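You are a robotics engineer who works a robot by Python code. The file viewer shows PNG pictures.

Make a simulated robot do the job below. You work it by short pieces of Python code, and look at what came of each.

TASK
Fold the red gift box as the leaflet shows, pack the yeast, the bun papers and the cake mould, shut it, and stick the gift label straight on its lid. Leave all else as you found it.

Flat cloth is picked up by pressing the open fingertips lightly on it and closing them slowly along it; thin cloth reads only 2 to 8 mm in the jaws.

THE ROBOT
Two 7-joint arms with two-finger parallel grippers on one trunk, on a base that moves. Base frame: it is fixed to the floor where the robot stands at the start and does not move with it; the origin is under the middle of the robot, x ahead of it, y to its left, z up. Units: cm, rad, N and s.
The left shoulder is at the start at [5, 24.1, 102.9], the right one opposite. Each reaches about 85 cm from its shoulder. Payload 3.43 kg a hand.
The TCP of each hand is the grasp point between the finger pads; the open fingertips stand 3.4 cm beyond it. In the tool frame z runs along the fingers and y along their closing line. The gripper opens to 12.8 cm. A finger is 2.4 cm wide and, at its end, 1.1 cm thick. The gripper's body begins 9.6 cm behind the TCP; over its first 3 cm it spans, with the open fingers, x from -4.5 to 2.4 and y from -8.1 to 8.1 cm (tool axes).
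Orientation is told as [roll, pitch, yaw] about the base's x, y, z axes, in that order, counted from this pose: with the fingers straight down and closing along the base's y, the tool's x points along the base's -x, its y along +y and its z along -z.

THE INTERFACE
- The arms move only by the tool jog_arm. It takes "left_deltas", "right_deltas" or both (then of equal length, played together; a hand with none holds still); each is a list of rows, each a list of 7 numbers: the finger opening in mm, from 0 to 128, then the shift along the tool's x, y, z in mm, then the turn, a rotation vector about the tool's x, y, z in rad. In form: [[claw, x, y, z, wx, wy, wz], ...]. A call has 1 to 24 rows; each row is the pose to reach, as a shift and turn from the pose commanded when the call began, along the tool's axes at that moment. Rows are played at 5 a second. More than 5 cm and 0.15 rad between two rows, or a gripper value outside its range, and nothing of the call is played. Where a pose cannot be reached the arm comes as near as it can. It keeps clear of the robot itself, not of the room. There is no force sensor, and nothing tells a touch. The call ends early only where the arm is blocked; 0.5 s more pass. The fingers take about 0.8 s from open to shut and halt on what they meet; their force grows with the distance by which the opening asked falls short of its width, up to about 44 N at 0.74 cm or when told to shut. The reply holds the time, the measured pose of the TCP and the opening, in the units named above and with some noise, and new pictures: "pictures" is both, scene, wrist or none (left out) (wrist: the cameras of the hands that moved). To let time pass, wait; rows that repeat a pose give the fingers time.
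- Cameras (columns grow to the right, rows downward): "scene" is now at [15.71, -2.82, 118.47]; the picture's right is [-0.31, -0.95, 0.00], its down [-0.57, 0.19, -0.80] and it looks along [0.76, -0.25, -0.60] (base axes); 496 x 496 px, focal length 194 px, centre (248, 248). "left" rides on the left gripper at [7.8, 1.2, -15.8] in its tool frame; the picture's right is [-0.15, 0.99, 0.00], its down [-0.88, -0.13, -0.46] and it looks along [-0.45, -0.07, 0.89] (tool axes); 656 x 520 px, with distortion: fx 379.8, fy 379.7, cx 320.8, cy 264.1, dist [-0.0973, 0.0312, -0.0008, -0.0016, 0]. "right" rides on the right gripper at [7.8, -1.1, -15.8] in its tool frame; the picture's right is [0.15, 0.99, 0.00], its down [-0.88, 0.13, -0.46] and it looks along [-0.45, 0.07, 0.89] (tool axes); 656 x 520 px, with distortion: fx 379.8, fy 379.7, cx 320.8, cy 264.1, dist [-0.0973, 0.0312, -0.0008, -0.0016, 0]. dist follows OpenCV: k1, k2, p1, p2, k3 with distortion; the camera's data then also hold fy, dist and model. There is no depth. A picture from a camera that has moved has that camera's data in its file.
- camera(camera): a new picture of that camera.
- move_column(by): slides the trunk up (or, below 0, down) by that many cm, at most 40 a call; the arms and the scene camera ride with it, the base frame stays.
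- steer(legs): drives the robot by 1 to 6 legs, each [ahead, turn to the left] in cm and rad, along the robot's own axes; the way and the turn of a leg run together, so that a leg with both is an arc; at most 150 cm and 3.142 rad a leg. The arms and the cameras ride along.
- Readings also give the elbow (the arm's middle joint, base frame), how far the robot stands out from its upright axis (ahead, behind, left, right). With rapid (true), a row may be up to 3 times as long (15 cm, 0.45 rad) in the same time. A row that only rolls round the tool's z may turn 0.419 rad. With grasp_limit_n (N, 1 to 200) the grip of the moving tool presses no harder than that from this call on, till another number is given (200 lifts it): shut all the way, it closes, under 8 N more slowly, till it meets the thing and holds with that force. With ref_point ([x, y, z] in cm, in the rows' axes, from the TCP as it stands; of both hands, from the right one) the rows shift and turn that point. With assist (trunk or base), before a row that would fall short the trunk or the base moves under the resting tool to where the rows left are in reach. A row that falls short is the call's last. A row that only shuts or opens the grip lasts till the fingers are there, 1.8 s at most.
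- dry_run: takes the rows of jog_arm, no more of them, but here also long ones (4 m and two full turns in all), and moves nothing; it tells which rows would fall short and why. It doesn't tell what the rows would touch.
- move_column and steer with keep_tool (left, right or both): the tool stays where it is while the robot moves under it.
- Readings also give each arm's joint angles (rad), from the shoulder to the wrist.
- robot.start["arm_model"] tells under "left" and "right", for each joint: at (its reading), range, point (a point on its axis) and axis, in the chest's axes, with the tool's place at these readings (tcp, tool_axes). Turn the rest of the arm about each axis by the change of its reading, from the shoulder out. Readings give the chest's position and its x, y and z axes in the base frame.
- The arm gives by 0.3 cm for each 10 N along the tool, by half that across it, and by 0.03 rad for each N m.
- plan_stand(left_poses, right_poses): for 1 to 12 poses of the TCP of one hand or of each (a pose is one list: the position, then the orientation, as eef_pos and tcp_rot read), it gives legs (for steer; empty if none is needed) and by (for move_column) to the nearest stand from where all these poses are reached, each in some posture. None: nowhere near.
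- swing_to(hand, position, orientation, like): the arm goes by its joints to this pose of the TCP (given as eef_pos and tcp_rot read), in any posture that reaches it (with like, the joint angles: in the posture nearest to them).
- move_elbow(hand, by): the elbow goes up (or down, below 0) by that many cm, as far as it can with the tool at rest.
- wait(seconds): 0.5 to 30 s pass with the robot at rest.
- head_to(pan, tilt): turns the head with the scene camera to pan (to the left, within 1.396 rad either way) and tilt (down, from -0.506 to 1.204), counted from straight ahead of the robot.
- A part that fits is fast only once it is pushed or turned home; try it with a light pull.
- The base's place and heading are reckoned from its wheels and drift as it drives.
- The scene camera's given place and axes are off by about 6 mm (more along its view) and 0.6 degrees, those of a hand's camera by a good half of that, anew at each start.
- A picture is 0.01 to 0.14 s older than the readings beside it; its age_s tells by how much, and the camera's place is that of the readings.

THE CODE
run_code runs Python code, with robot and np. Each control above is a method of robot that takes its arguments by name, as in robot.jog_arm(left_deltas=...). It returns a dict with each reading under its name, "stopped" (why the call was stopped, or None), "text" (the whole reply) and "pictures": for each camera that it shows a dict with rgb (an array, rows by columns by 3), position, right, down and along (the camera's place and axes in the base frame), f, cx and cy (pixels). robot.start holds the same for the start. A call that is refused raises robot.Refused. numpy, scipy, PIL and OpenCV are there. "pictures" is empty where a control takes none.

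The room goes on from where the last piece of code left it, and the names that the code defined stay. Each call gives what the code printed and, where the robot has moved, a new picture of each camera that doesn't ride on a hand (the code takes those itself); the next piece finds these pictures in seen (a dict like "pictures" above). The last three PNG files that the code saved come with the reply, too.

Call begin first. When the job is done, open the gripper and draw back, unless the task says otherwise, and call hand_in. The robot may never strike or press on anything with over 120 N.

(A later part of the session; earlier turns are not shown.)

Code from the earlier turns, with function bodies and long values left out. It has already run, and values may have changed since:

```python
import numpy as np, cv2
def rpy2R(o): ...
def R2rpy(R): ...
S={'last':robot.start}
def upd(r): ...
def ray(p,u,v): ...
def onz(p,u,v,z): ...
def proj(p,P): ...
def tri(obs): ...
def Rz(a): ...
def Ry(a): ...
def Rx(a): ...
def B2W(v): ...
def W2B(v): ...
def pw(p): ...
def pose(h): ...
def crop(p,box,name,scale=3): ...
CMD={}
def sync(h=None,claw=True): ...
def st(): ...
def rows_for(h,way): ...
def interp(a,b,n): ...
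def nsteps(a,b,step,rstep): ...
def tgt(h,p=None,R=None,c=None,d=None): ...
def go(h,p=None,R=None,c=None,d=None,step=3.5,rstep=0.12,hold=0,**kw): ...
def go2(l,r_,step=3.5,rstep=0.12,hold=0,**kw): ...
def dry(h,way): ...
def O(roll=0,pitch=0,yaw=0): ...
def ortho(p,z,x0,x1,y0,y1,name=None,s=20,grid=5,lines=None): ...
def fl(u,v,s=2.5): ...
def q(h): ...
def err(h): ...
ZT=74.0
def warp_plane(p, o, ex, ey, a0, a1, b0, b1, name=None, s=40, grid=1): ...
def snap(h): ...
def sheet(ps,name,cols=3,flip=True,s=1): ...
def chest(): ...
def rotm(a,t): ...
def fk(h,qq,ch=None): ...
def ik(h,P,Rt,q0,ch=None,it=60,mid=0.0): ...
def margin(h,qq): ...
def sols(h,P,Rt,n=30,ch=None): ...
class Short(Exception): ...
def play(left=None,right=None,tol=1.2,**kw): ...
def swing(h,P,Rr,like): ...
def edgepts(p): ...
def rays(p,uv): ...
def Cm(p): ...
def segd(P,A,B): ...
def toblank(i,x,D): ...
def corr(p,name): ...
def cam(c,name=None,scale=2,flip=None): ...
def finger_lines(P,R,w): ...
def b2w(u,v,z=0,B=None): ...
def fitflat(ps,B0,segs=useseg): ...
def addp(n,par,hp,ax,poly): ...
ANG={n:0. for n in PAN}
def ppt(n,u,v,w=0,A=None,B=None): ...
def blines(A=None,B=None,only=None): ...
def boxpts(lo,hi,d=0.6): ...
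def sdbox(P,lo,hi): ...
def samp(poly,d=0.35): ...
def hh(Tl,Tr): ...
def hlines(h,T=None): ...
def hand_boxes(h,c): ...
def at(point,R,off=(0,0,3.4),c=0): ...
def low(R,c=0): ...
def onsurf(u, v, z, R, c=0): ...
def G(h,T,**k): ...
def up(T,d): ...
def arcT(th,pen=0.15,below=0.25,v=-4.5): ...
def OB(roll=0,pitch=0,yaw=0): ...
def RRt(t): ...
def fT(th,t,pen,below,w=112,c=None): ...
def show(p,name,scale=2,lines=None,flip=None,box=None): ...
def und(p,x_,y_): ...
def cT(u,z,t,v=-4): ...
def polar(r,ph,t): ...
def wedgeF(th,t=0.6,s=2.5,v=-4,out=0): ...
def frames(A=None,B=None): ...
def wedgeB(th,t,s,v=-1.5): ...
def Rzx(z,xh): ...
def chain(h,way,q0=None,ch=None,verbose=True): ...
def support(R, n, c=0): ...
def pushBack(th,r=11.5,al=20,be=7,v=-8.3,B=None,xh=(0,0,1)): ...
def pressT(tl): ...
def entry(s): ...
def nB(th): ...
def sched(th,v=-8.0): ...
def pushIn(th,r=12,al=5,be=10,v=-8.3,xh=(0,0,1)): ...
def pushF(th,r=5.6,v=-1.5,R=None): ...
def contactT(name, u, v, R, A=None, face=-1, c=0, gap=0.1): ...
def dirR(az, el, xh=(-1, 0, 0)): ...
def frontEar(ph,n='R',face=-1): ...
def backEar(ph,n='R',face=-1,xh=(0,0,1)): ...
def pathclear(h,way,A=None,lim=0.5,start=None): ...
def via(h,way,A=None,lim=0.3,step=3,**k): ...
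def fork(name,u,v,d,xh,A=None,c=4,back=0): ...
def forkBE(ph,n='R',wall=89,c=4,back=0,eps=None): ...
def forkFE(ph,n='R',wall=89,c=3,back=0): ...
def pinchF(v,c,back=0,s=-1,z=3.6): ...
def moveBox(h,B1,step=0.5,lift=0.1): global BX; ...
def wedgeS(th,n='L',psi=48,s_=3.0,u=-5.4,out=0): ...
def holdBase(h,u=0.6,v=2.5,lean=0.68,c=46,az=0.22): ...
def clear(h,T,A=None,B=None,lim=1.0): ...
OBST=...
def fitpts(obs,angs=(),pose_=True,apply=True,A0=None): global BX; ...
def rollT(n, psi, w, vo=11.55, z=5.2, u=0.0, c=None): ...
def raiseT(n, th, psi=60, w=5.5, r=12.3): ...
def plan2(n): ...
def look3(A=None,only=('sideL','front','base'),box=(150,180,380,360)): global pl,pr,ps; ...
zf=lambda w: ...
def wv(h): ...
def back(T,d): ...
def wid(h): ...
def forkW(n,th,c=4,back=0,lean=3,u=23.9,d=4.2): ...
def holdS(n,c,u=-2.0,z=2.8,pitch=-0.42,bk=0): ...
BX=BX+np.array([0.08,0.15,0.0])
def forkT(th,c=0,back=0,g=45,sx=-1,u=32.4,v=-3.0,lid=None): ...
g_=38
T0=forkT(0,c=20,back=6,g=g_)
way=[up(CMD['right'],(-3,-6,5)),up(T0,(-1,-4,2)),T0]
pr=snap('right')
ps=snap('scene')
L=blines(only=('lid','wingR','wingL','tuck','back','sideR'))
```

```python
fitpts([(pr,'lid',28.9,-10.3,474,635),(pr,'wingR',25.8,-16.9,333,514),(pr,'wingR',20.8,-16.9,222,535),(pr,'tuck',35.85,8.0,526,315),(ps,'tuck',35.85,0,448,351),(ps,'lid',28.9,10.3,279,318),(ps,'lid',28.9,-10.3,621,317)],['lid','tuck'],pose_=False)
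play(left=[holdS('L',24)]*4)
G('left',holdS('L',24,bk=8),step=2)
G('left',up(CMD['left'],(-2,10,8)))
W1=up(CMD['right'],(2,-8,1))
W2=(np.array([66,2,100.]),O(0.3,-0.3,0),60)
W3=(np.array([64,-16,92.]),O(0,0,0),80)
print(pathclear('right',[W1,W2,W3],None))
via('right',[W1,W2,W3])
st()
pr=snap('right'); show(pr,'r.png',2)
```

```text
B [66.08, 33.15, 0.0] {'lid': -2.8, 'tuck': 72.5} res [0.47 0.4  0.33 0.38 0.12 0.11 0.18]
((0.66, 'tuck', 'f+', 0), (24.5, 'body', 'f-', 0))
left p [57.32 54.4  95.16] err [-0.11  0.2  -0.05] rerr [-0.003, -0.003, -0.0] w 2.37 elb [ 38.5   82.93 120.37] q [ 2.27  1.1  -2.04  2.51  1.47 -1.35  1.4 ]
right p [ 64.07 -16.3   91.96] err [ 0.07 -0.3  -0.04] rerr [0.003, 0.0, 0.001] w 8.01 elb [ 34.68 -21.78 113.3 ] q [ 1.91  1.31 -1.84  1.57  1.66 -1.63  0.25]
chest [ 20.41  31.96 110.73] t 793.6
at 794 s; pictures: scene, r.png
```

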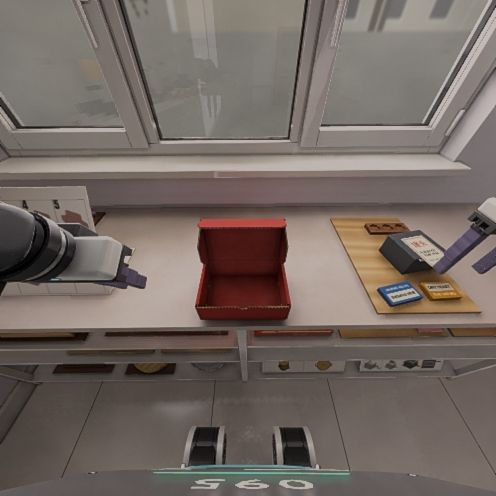

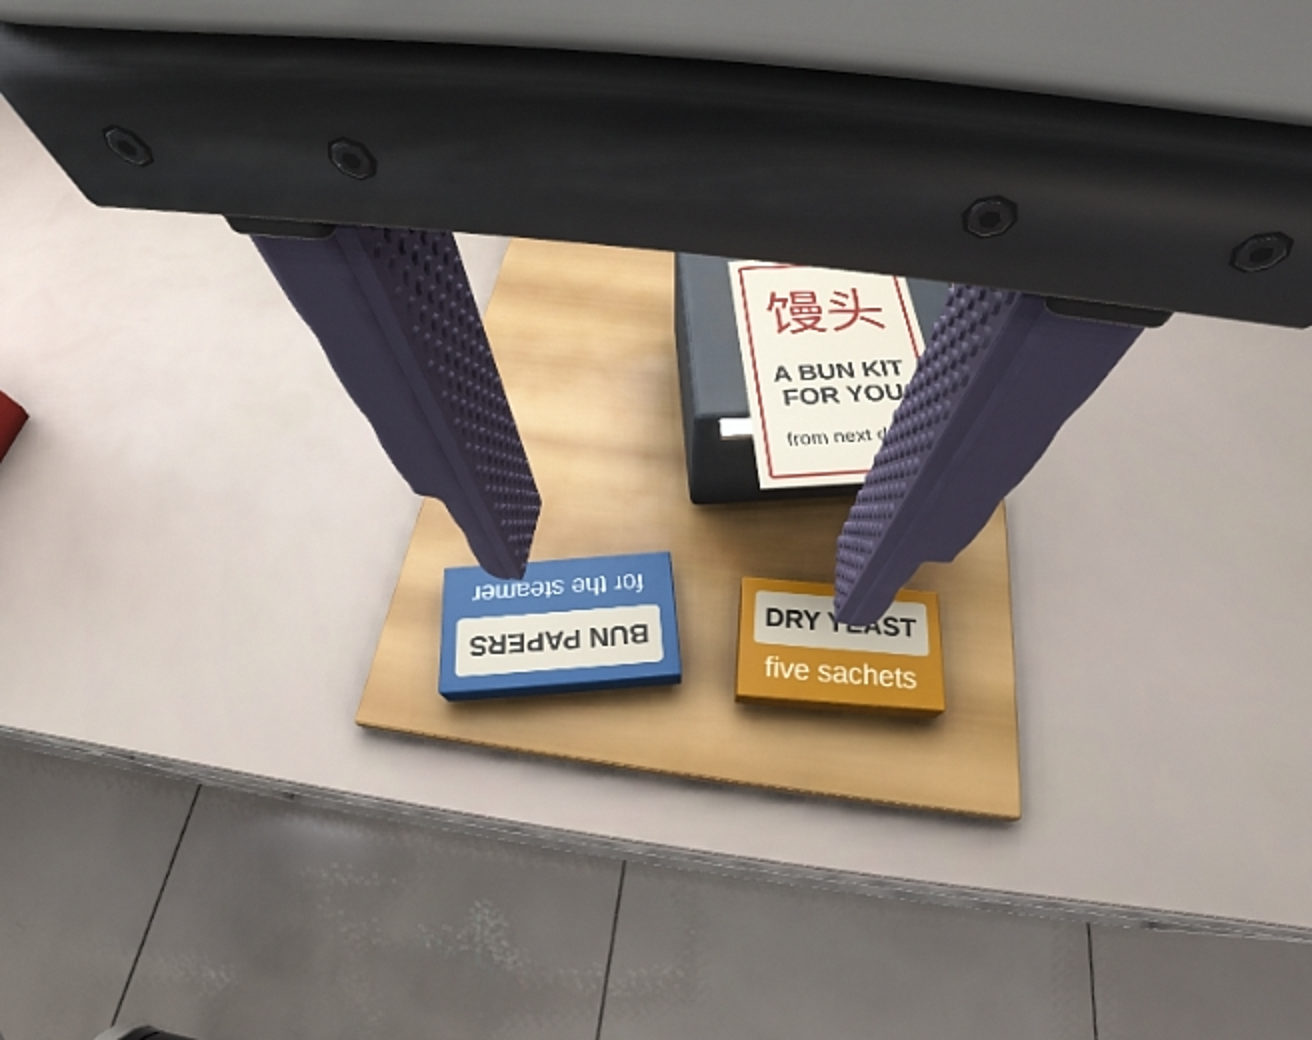

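```python
v1=pr
G('right',(np.array([62,-4,88.]),O(0,-0.15,-0.75),128))
v2=snap('right'); show(v2,'v2.png',2)
G('right',(np.array([68,-19,94.]),O(0,-0.25,0.0),128))
v3=snap('right'); show(v3,'v3.png',2)
st()
```

```text
left p [57.35 54.4  95.17] err [-0.09  0.2  -0.04] rerr [-0.003, -0.003, -0.0] w 2.37 elb [ 38.38  82.88 119.84] q [ 2.27  1.1  -2.03  2.51  1.47 -1.35  1.4 ]
right p [ 67.98 -18.85  93.83] err [-0.02  0.15 -0.17] rerr [0.001, 0.003, 0.0] w 12.79 elb [ 32.67 -22.47 112.53] q [ 1.89  1.38 -1.76  1.57  1.59 -1.46  0.18]
chest [ 20.61  32.11 110.65] t 799.1
at 799 s; pictures: scene, v2.png, v3.png
```

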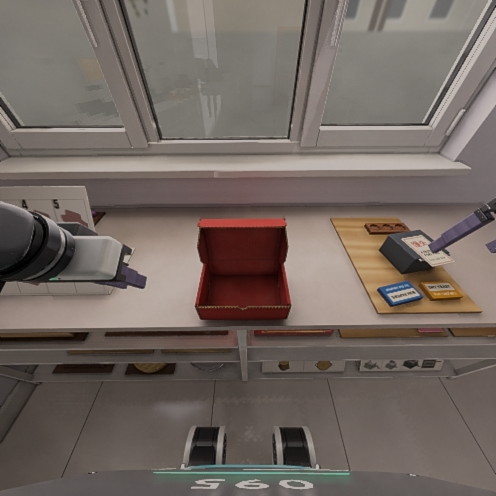

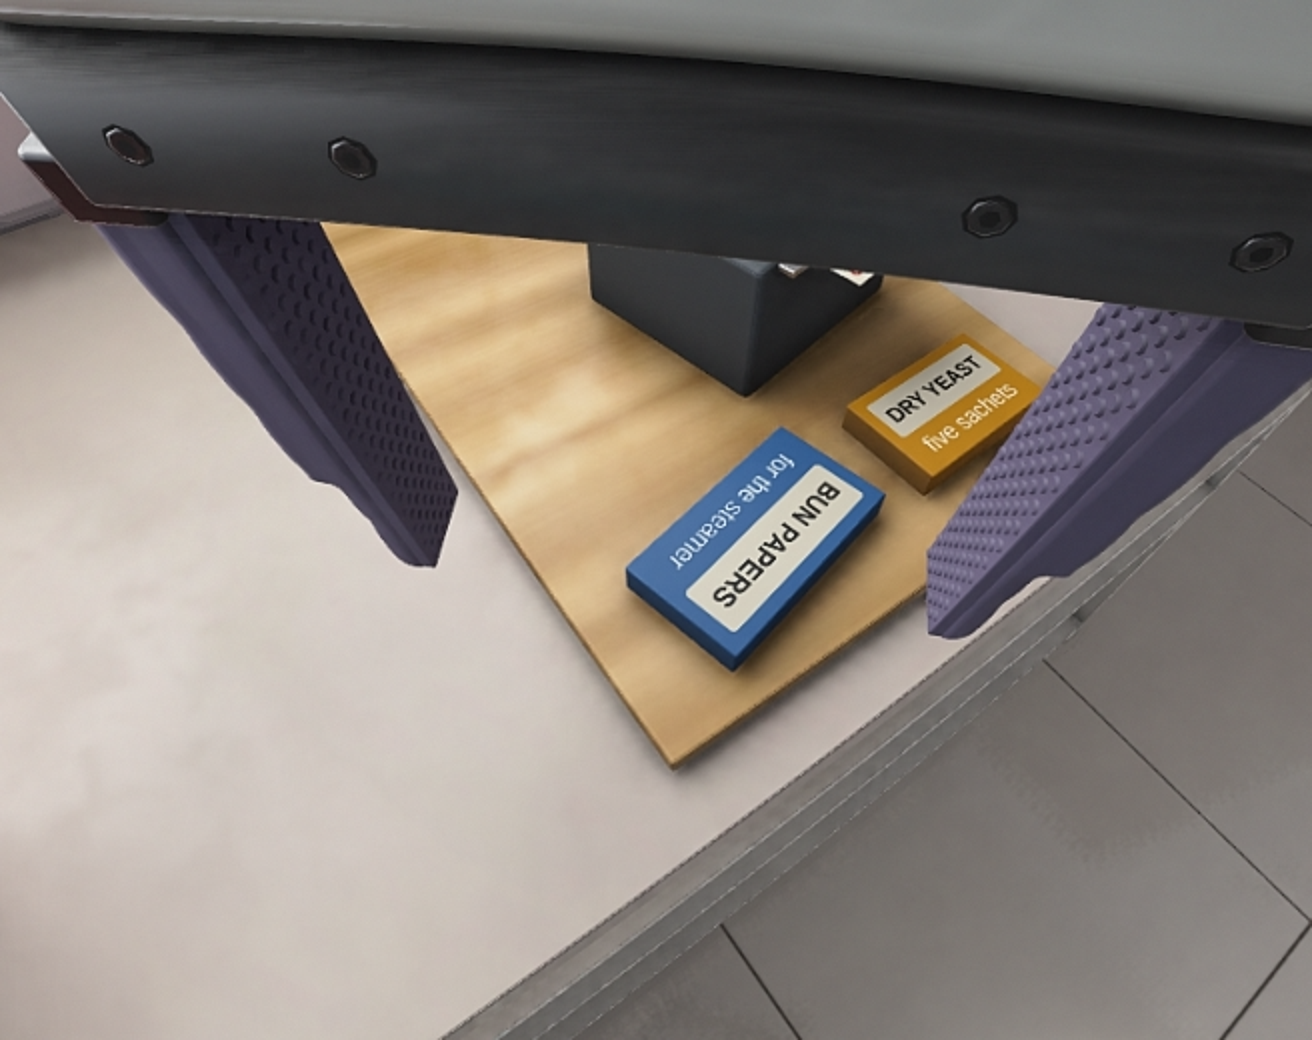

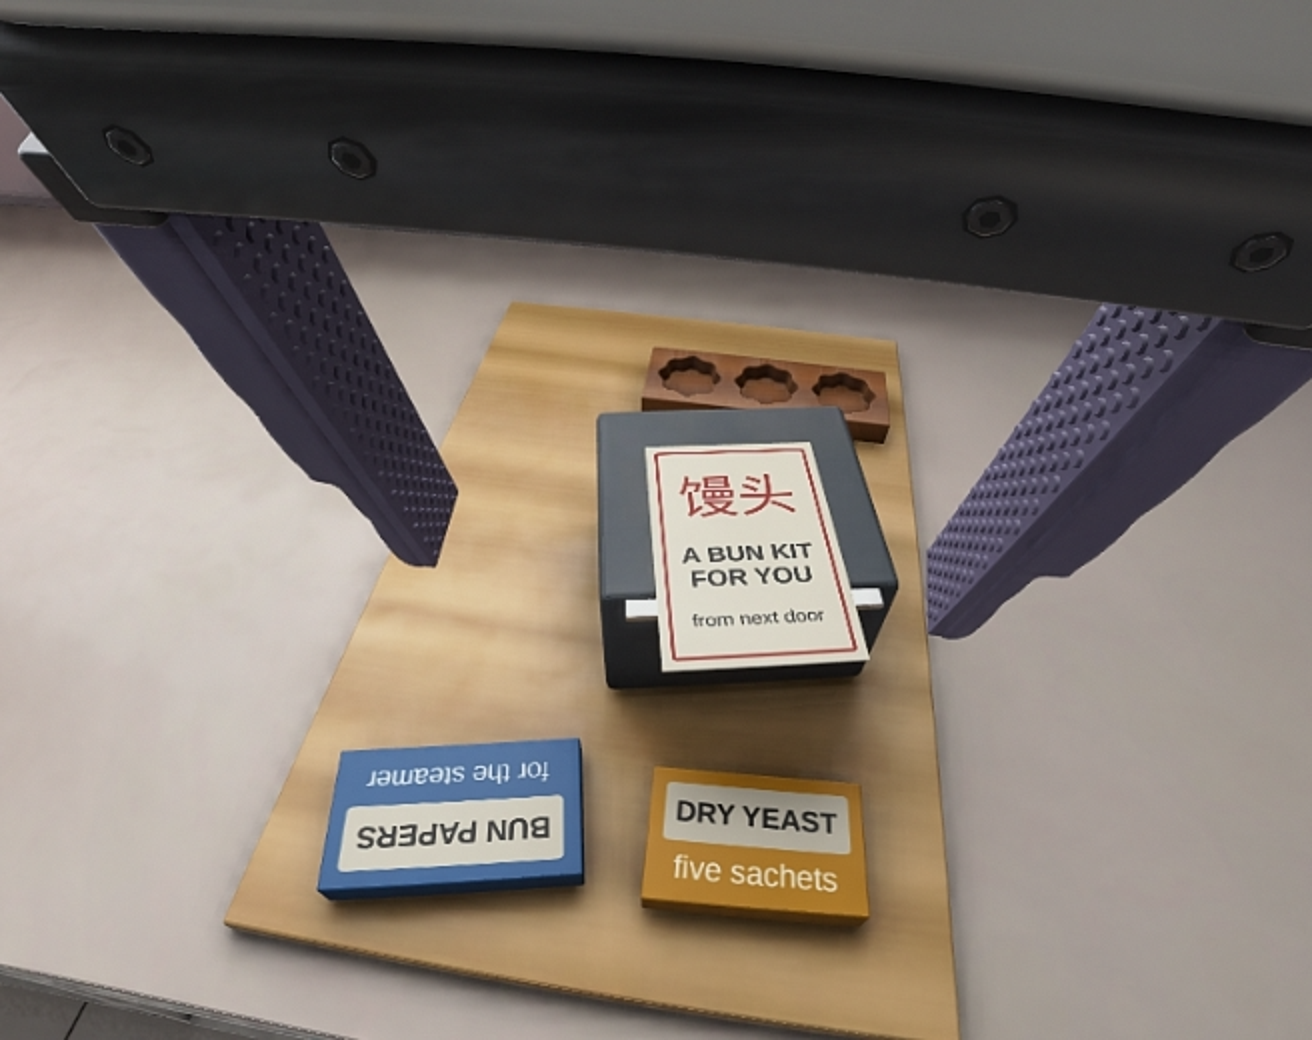

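```python
def T3(*o):
    X,e=tri([(p,*und(p,x,y)) for p,x,y in o]); return np.round(X,2),e
pts={
'blue FL':[(v1,439,693),(v2,735,656),(v3,318,890)],
'blue FR':[(v1,682,672),(v2,886,493),(v3,584,873)],
'blue BL':[(v1,444,568),(v2,627,571),(v3,341,752)],
'blue BR':[(v1,671,551),(v2,781,427),(v3,581,738)],
'blue FLb':[(v1,448,702),(v2,733,671),(v3,331,900)],
'yeast FL':[(v1,736,694),(v2,927,478),(v3,642,897)],
'yeast BL':[(v1,742,577),(v2,845,407),(v3,654,767)],
'yeast BR':[(v1,938,592),(v2,964,335),(v3,861,784)],
'yeast FR':[(v1,945,711),(v3,869,917)],
'yeast FLb':[(v1,735,702),(v2,924,494),(v3,642,908)],
'board FL':[(v1,355,720),(v2,672,764),(v3,224,922)],
'label FL':[(v1,760,488),(v2,864,286),(v3,663,670)],
'disp FLb':[(v1,692,503),(v2,746,397),(v3,608,688)],
'bar L':[(v1,721,437),(v2,794,278),(v3,627,617)],
}
TP={}
for k,o in pts.items():
    TP[k],e=T3(*o); print(k,TP[k],e)
for nm,z in (('mould',77.0),):
    for xy in [(653,347),(885,372),(889,425),(642,394),(886,442)]: print(nm,np.round(onz(v3,*und(v3,*xy),z),2))
for xy in [(645,447),(810,442),(870,660),(663,670)]: print('label',np.round(onz(v3,*und(v3,*xy),TP['label FL'][2]),2))
```

```text
blue FL [61.84 -6.52 76.2 ] [0.08 0.02 0.06]
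blue FR [ 64.14 -16.32  76.26] [0.15 0.09 0.06]
blue BL [67.2  -5.23 76.18] [0.17 0.13 0.05]
blue BR [ 69.55 -15.07  76.13] [0.12 0.07 0.05]
blue FLb [61.81 -6.56 74.82] [0.06 0.01 0.04]
yeast FL [ 63.71 -18.62  75.97] [0.06 0.01 0.08]
yeast BL [ 68.78 -18.32  76.16] [0.1  0.03 0.07]
yeast BR [ 69.21 -26.9   76.18] [0.16 0.16 0.01]
yeast FR [ 63.99 -27.01  76.69] [0.06 0.06]
yeast FLb [ 63.56 -18.66  74.98] [0.11 0.02 0.09]
board FL [60.34 -2.65 74.61] [0.15 0.08 0.07]
label FL [ 69.72 -18.4   82.54] [0.13 0.15 0.03]
disp FLb [ 72.61 -15.62  75.07] [0.12 0.06 0.07]
bar L [ 71.97 -16.7   82.16] [0.11 0.13 0.02]
mould [ 95.52 -14.11  77.  ]
mould [ 95.65 -28.86  77.  ]
mould [ 90.67 -28.83  77.  ]
mould [ 90.86 -14.17  77.  ]
mould [ 89.17 -28.58  77.  ]
label [ 80.84 -15.95  82.54]
label [ 82.45 -23.4   82.54]
label [ 71.29 -25.82  82.54]
label [ 69.75 -18.4   82.54]
at 799 s; pictures: none, as the robot has not moved
```

```python
OBST[:]=[o for o in OBST if o[0] not in('board','items','disp')]+[('board',(60.3,-31.5,74),(103,-2.5,74.75)),('disp',(72.3,-28.5,74),(87.5,-13,82.6)),('label',(69.7,-26,82.3),(83,-16,82.7))]
def rect(c,yaw,l,w,z):
    Q=Rz(yaw); P=np.array([[w/2,l/2,0],[w/2,-l/2,0],[-w/2,-l/2,0],[-w/2,l/2,0],[w/2,l/2,0]])@Q.T+[c[0],c[1],z]; return P
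YE=dict(c=np.array([66.42,-22.72]),yaw=0.055,l=8.55,w=5.1); BL=dict(c=np.array([65.68,-10.79]),yaw=0.232,l=10.1,w=5.5)
PIT=-0.42
def tipL(c,yaw,z,cl,pit=PIT,bk=0):
    R=O(0,pit,yaw); return at(np.r_[c,z]+Rz(yaw)@[0.4,0,0],R,(0,0,3.4+bk),cl)
Tg=tipL(YE['c'],YE['yaw'],75.5,98)
print(clear('right',Tg,lim=2))
way=[up(tipL(YE['c'],YE['yaw'],75.5,98,bk=14),2),tipL(YE['c'],YE['yaw'],75.5,98,bk=3)]
print(pathclear('right',way,None))
via('right',way)
pr=snap('right')
def padlines(T):
    P,R,c=T; w=c/20; out=[]
    for s in (1,-1): out.append(np.array([[-1.2,s*w,3.4],[1.2,s*w,3.4],[1.2,s*(w+1.1),3.4],[-1.2,s*(w+1.1),3.4],[-1.2,s*w,3.4]])@R.T+P)
    return out
show(pr,'r.png',2,lines=[rect(YE['c'],YE['yaw'],YE['l'],YE['w'],76.2),rect(BL['c'],BL['yaw'],BL['l'],BL['w'],76.2)]+padlines(Tg)); st()
```

```text
{'table': ('f+', 1.01), 'board': ('f+', 0.26)}
((9, None), (59.23, 'body', 'body', 0))
left p [57.35 54.4  95.17] err [-0.09  0.2  -0.04] rerr [-0.003, -0.003, -0.0] w 2.37 elb [ 38.48  83.03 119.55] q [ 2.28  1.1  -2.02  2.5   1.49 -1.35  1.39]
right p [ 64.16 -23.06  81.45] err [-0.05 -0.22  0.11] rerr [0.0, -0.001, 0.001] w 9.79 elb [ 25.2  -23.18 109.42] q [ 1.7   1.63 -1.92  1.69  1.54 -0.93 -0.  ]
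chest [ 20.48  32.03 110.23] t 803.0
at 803 s; pictures: scene, r.png
```

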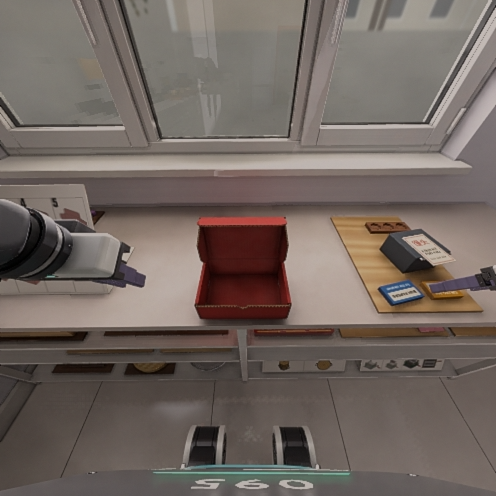

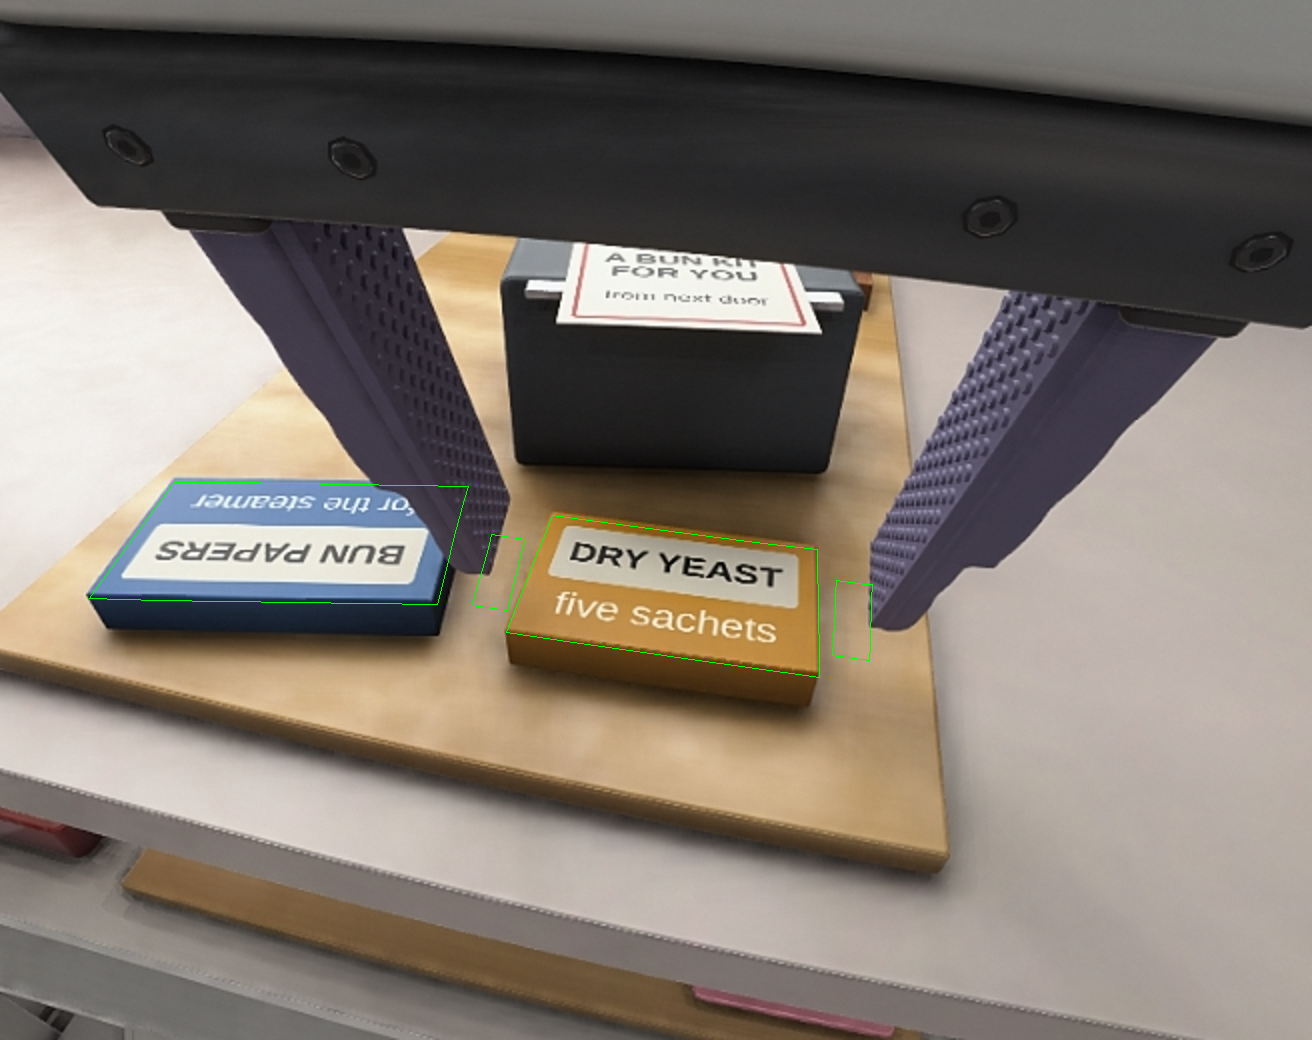

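```python
v4=pr
for k,o in {'board FR top':[(v1,1021,817),(v4,948,857)],'yeast FR b':[(v1,941,716),(v4,811,708)],'blue FL':[(v2,735,656),(v4,87,595)],'blue FLb':[(v2,733,671),(v4,106,628)],'label FL':[(v3,663,670),(v4,556,324),(v2,864,286)],'label FR':[(v3,870,660),(v4,822,333)]}.items(): print(k,T3(*o))
G('right',up(Tg,(0,0.1,0.05)),step=1.0)
play(right=[(CMD['right'][0],CMD['right'][1],0)]*7,grasp_limit_n=12)
st()
G('right',up(CMD['right'],(-1,0,3)),step=1.0)
pr=snap('right'); show(pr,'r.png',1.5); st()
```

```text
board FR top (array([ 60.63, -30.84,  74.46]), array([0.04, 0.04]))
yeast FR b (array([ 64.27, -27.33,  74.71]), array([0.15, 0.15]))
blue FL (array([61.83, -6.5 , 76.29]), array([0.04, 0.04]))
blue FLb (array([61.78, -6.53, 74.95]), array([0.03, 0.03]))
label FL (array([ 69.67, -18.41,  82.5 ]), array([0.09, 0.01, 0.09]))
label FR (array([ 71.31, -25.83,  82.51]), array([0.01, 0.01]))
left p [57.35 54.4  95.17] err [-0.09  0.2  -0.04] rerr [-0.003, -0.003, -0.0] w 2.37 elb [ 38.48  83.03 119.55] q [ 2.28  1.1  -2.02  2.5   1.49 -1.35  1.39]
right p [ 65.46 -22.75  78.71] err [ 0.03 -0.08  0.06] rerr [0.0, -0.001, 0.001] w 8.45 elb [ 27.1  -23.3  109.74] q [ 1.64  1.56 -1.96  1.63  1.55 -0.84  0.01]
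chest [ 20.48  32.03 110.23] t 806.7
left p [57.35 54.4  95.17] err [-0.09  0.2  -0.04] rerr [-0.003, -0.003, -0.0] w 2.37 elb [ 38.48  83.03 119.55] q [ 2.28  1.1  -2.02  2.5   1.49 -1.35  1.39]
right p [ 64.45 -22.58  81.7 ] err [0.02 0.09 0.05] rerr [0.0, -0.001, 0.001] w 8.45 elb [ 25.47 -23.17 109.61] q [ 1.68  1.62 -1.89  1.7   1.53 -0.94  0.02]
chest [ 20.48  32.02 110.23] t 808.5
at 809 s; pictures: scene, r.png
```

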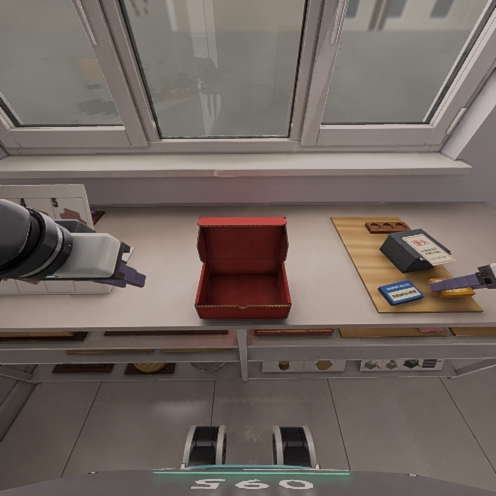

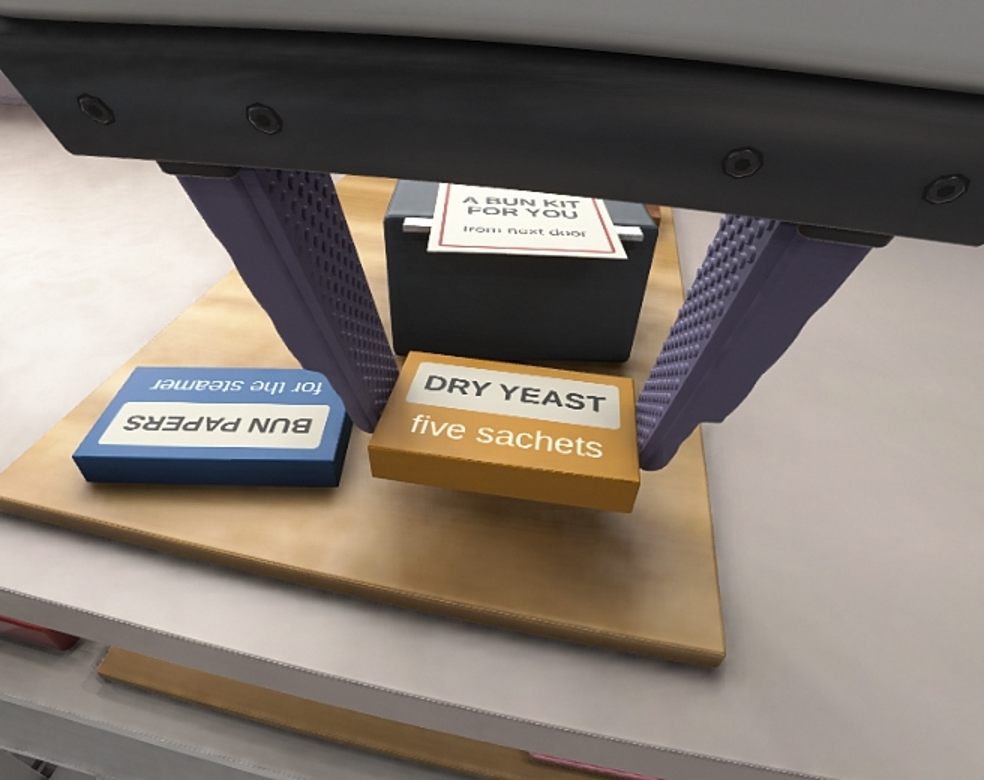

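```python
def placeL(u,v,z,cl,pit=PIT,bk=0): return tipL(b2w(u,v,0)[:2],BX[2],ZT+z,cl,pit,bk)
for u,v in [(4.1,-4.0),(4.1,-3.2),(4.1,-2.6)]:
    for z in (1.05,3): print(u,v,z,clear('right',placeL(u,v,z,92),lim=1.5))
way=[up(CMD['right'],(-2,0,6)),placeL(-2,-25,11,85),placeL(-2,-3,11,85),placeL(-0.5,-3,5,85),placeL(4.0,-3,2,85)]
way=[(w[0],w[1],85) for w in way]
c0=CMD['right'][2]; CMD['right'][2]=85; print(pathclear('right',way,None)); CMD['right'][2]=c0
```

```text
4.1 -4.0 1.05 {'base': ('f+', 0.36), 'back': ('f+', 1.43), 'beR': ('F-', 0.75), 'wingR': ('body', -0.5), 'sideR': ('F-', 1.05), 'stripR': ('F-', 0.45), 'innerR': ('F-', 0.45), 'table': ('f+', 0.56)}
4.1 -4.0 3 {'back': ('f+', 1.46), 'beR': ('F-', 0.75), 'wingR': ('body', -0.5), 'sideR': ('F-', 1.05), 'stripR': ('F-', 0.45), 'innerR': ('F-', 0.45)}
4.1 -3.2 1.05 {'base': ('f+', 0.36), 'back': ('f+', 1.43), 'wingR': ('body', 0.3), 'stripR': ('F-', 1.25), 'innerR': ('F-', 1.25), 'table': ('f+', 0.56)}
4.1 -3.2 3 {'back': ('f+', 1.46), 'wingR': ('body', 0.3), 'stripR': ('F-', 1.25), 'innerR': ('F-', 1.25)}
4.1 -2.6 1.05 {'base': ('f+', 0.36), 'back': ('f+', 1.43), 'wingR': ('body', 0.9), 'table': ('f+', 0.56)}
4.1 -2.6 3 {'back': ('f+', 1.46), 'wingR': ('body', 0.9)}
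((0.5, 'wingR', 'body', 4), (11.45, 'body', 'body', 2))
at 809 s; pictures: none, as the robot has not moved
```

```python
way=[up(CMD['right'],(-2,0,6)),placeL(-2,-25,11,0),placeL(-2,-2.6,11,0)]
via('right',way,step=2.5)
G('right',placeL(-0.5,-2.6,5,0),step=1.5); G('right',placeL(3.6,-2.6,2,0),step=1.2)
pr=snap('right'); ps=snap('scene')
L=blines(only=('base','front','wingR','innerR','innerL'))
show(pr,'r.png',1.5,lines=L); st()
```

```text
left p [57.35 54.4  95.17] err [-0.09  0.2  -0.04] rerr [-0.003, -0.003, -0.0] w 2.37 elb [ 38.17  83.02 119.69] q [ 2.29  1.1  -2.03  2.5   1.5  -1.35  1.39]
right p [68.95 30.57 79.2 ] err [0.25 0.02 0.1 ] rerr [-0.002, -0.001, -0.003] w 8.45 elb [ 56.05   2.11 109.78] q [ 1.58  0.24 -1.88  1.76  1.07 -1.28  1.66]
chest [ 20.43  31.98 110.21] t 819.2
at 819 s; pictures: scene, r.png
```

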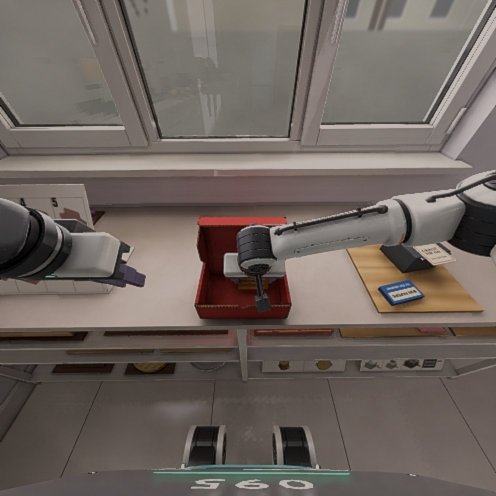

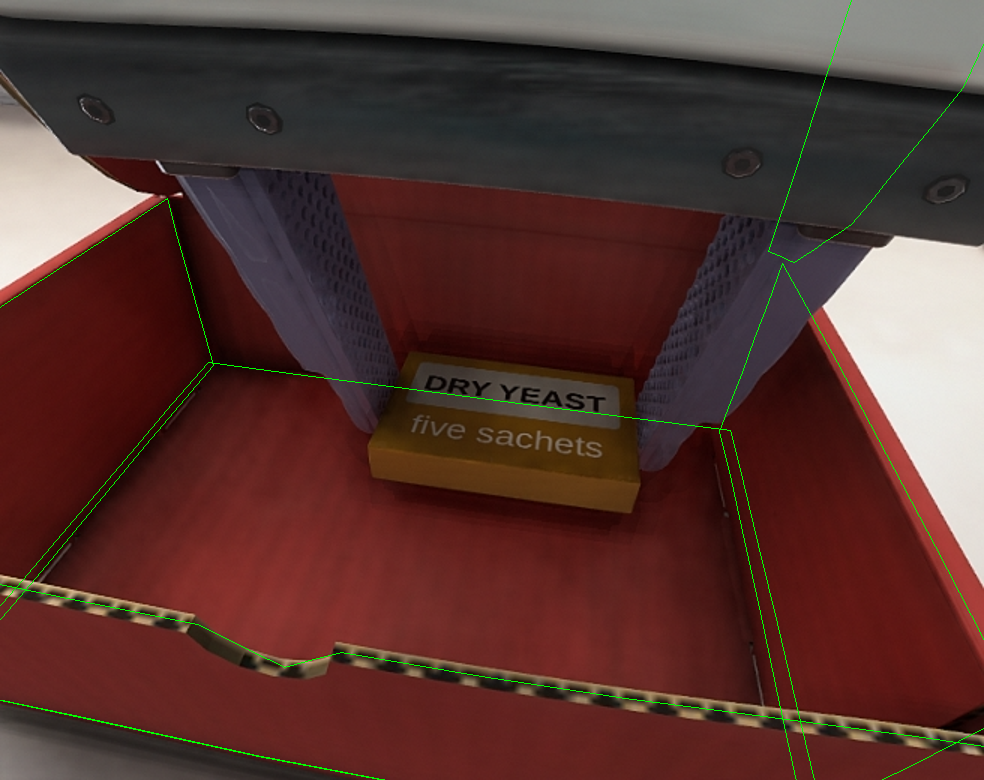

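```python
G('right',placeL(3.9,-2.6,1.0,0),step=0.4)
play(right=[placeL(3.9,-2.6,1.0,94)]*4)
G('right',placeL(3.4,-2.6,3.3,94),step=1.0)
G('right',placeL(3.4,0,3.3,0),step=1.0,hold=3)
G('right',placeL(3.4,3.3,3.3,0),step=1.5)
G('right',placeL(3.9,3.3,1.1,0),step=1.0)
pr=snap('right'); show(pr,'r0.png',1.2)
G('right',placeL(3.9,0.15,1.1,0),step=0.4)
G('right',placeL(3.9,1.2,1.2,0),step=0.6)
G('right',placeL(1.5,1.2,6,0),step=1.5)
pr=snap('right'); show(pr,'r.png',1.5,lines=[rect(b2w(4.15,-5.2,0),BX[2],8.5,5.1,75.7)]+blines(only=('base','front'))); st()
```

```text
STOP None {'right': array([0.05, 0.53, 1.19])}
Traceback (most recent call last):
  File "code154", line 8, in <module>
    G('right',placeL(3.9,0.15,1.1,0),step=0.4)
    ~^^^^^^^^^^^^^^^^^^^^^^^^^^^^^^^^^^^^^^^^^
  File "code30", line 12, in G
    def G(h,T,**k): return go(h,T[0],T[1],T[2],**k)
                           ~~^^^^^^^^^^^^^^^^^^^^^^
  File "code5", line 71, in go
    return play(**{h:w},**kw)
  File "code18", line 20, in play
    raise Short()
Short
at 829 s; pictures: scene, r0.png
```

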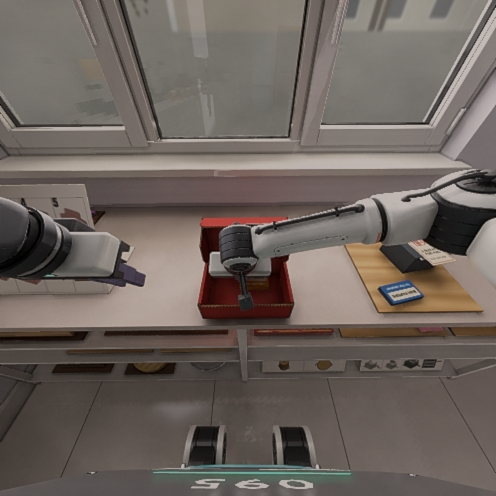

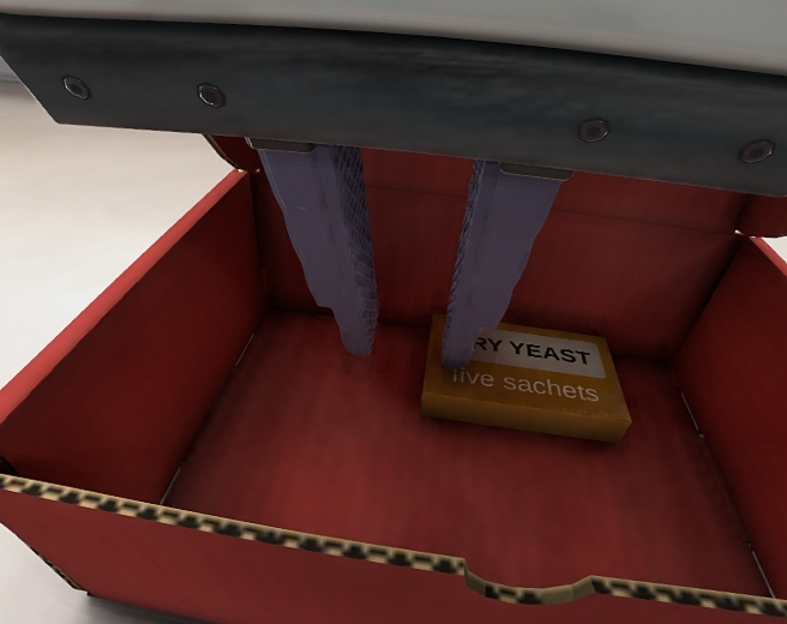

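```python
st()
G('right',(CMD['right'][0]+[-1,0.3,3],placeL(0,0,0,0)[1],CMD['right'][2]),step=1.0)
G('right',placeL(1.0,1.0,6.5,0),step=1.5)
play(right=[CMD['right']]*2,grasp_limit_n=200)
pr=snap('right'); ps=snap('scene')
show(pr,'r.png',2,lines=blines(only=('base','front','innerL','innerR'))); show(ps,'s.png',4,box=(130,160,360,340),lines=blines(only=('base','front','sideL','sideR','lid'))); st()
```

```text
left p [57.23 54.37 95.12] err [-0.2   0.17 -0.09] rerr [-0.002, -0.004, 0.0] w 2.37 elb [ 38.41  82.69 119.6 ] q [ 2.28  1.1  -2.02  2.5   1.49 -1.35  1.39]
right p [69.04 33.83 79.39] err [0. 0. 0.] rerr [0.0, 0.0, 0.0] w 0.0 elb [ 56.41   5.12 109.56] q [ 1.57  0.14 -1.87  1.68  1.08 -1.27  1.67]
chest [ 20.31  32.04 110.24] t 829.5
STOP None {'right': array([-0.06, -0.5 , -1.14])}
Traceback (most recent call last):
  File "code155", line 2, in <module>
    G('right',(CMD['right'][0]+[-1,0.3,3],placeL(0,0,0,0)[1],CMD['right'][2]),step=1.0)
    ~^^^^^^^^^^^^^^^^^^^^^^^^^^^^^^^^^^^^^^^^^^^^^^^^^^^^^^^^^^^^^^^^^^^^^^^^^^^^^^^^^^
  File "code30", line 12, in G
    def G(h,T,**k): return go(h,T[0],T[1],T[2],**k)
                           ~~^^^^^^^^^^^^^^^^^^^^^^
  File "code5", line 71, in go
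    return play(**{h:w},**kw)
  File "code18", line 20, in play
    raise Short()
Short
at 831 s; pictures: scene
```

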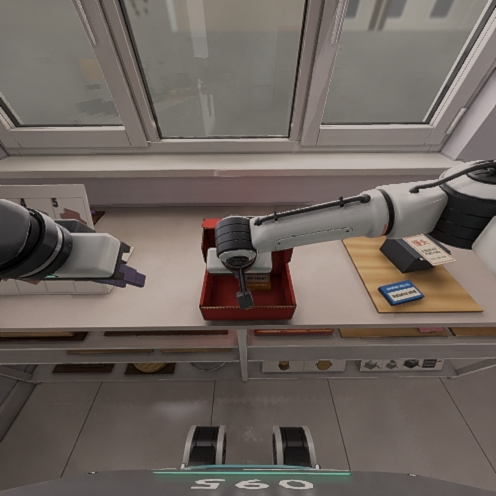

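```python
G('right',placeL(1.0,0.0,6.5,0),step=1.5)
play(right=[CMD['right']]*2,grasp_limit_n=200)
pr=snap('right'); ps=snap('scene')
show(pr,'r.png',2,lines=blines(only=('base','front','innerL','innerR'))); show(ps,'s.png',4,box=(130,160,360,340),lines=blines(only=('base','front','sideL','sideR','lid'))); st()
```

```text
left p [57.34 54.37 95.08] err [-0.09  0.17 -0.13] rerr [-0.002, -0.002, 0.0] w 2.37 elb [ 38.41  82.69 119.6 ] q [ 2.28  1.1  -2.02  2.5   1.49 -1.35  1.39]
right p [66.25 33.11 83.5 ] err [ 0.15 -0.04 -0.1 ] rerr [0.001, 0.007, -0.002] w 0.0 elb [ 56.29   3.87 111.96] q [ 1.64  0.18 -1.8   1.81  1.16 -1.38  1.7 ]
chest [ 20.54  32.01 110.09] t 833.5
at 834 s; pictures: scene, r.png, s.png
```

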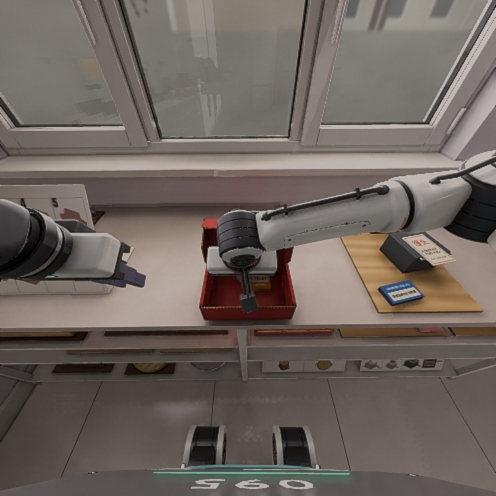

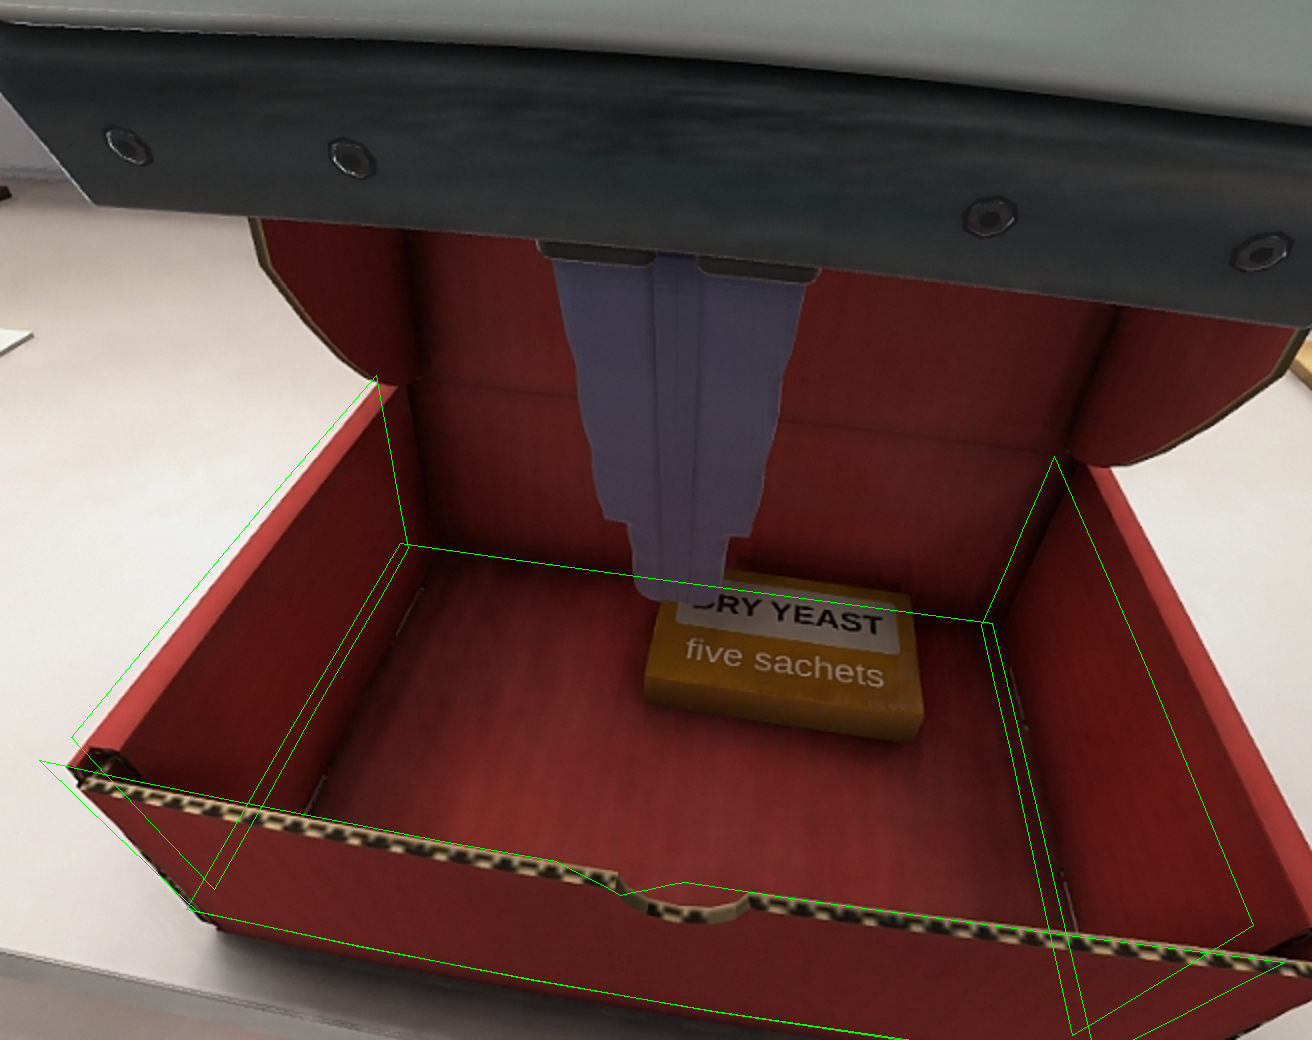

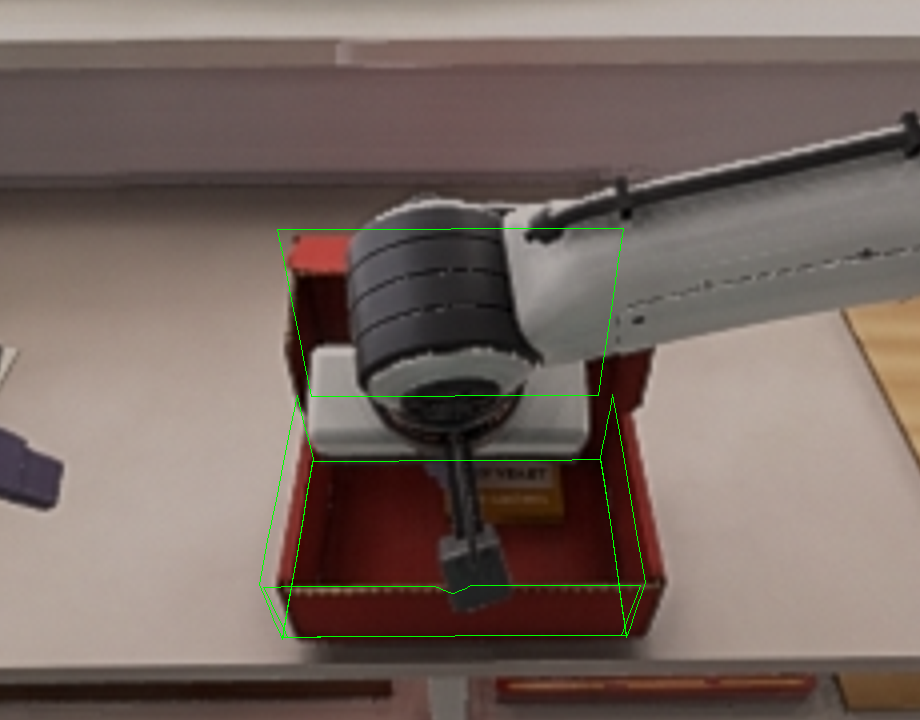

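```python
fitpts([(pr,'front',-14.7,1.1,618,876),(pr,'front',-14.7,-1.1,749,900),(pr,'front',-14.7,11.05,82,783),(pr,'base',-7.1,11.35,218,928),(pr,'lid',14.75,10.3,418,380),(pr,'lid',14.75,-10.3,1069,454)],['front'])
def w2b(P): return np.round(Rz(-BX[2])@(np.array(P)-[BX[0],BX[1],ZT]),2)
cs=[w2b(onz(pr,*und(pr,*xy),75.7)) for xy in [(645,677),(923,713),(908,594)]]; print(cs)
vl=cs[0][1]; uc=(cs[1][0]+cs[2][0])/2; ln=8.5
print(S['last']['right_gripper_width'])
G('right',placeL(uc-0.6,vl+1.7,3.5,0),step=1.5)
G('right',placeL(uc-0.1,vl+1.7,1.15,0),step=0.8)
st()
G('right',placeL(uc-0.1,-9.5+ln+1.1,1.15,0),step=0.4)
G('right',placeL(uc-0.1,1.2,1.25,0),step=0.6)
G('right',placeL(1.0,1.2,6.5,0),step=1.5)
pr=snap('right'); show(pr,'r.png',2,lines=[rect(b2w(uc,-5.25,0),BX[2],8.5,5.1,75.7)]+blines(only=('base','front'))); st()
```

```text
B [65.877, 32.104, 0.008] {'front': 87.8} res [0.06 0.03 0.05 0.02 0.05 0.01]
[array([1.45, 1.79, 1.7 ]), array([ 1.46, -6.65,  1.7 ]), array([ 6.5 , -6.74,  1.7 ])]
0.0
left p [57.34 54.37 95.08] err [-0.09  0.17 -0.13] rerr [-0.002, -0.002, 0.0] w 2.37 elb [ 38.43  82.65 119.65] q [ 2.28  1.1  -2.02  2.5   1.49 -1.35  1.39]
right p [68.7  35.51 78.04] err [-0.04 -0.11 -0.21] rerr [-0.002, 0.011, -0.001] w 0.0 elb [ 56.31   6.8  108.12] q [ 1.52  0.09 -1.85  1.61  1.08 -1.29  1.64]
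chest [ 20.54  32.01 110.09] t 835.8
left p [57.34 54.38 95.08] err [-0.09  0.18 -0.13] rerr [-0.002, -0.002, 0.0] w 2.37 elb [ 38.27  82.93 120.05] q [ 2.27  1.1  -2.03  2.51  1.47 -1.35  1.4 ]
right p [65.95 33.17 83.66] err [ 0.07 -0.14  0.06] rerr [-0.002, 0.011, -0.001] w 0.0 elb [ 56.23   4.03 111.84] q [ 1.61  0.18 -1.79  1.82  1.14 -1.4   1.7 ]
chest [ 20.41  32.09 110.74] t 840.7
at 841 s; pictures: scene, r.png
```

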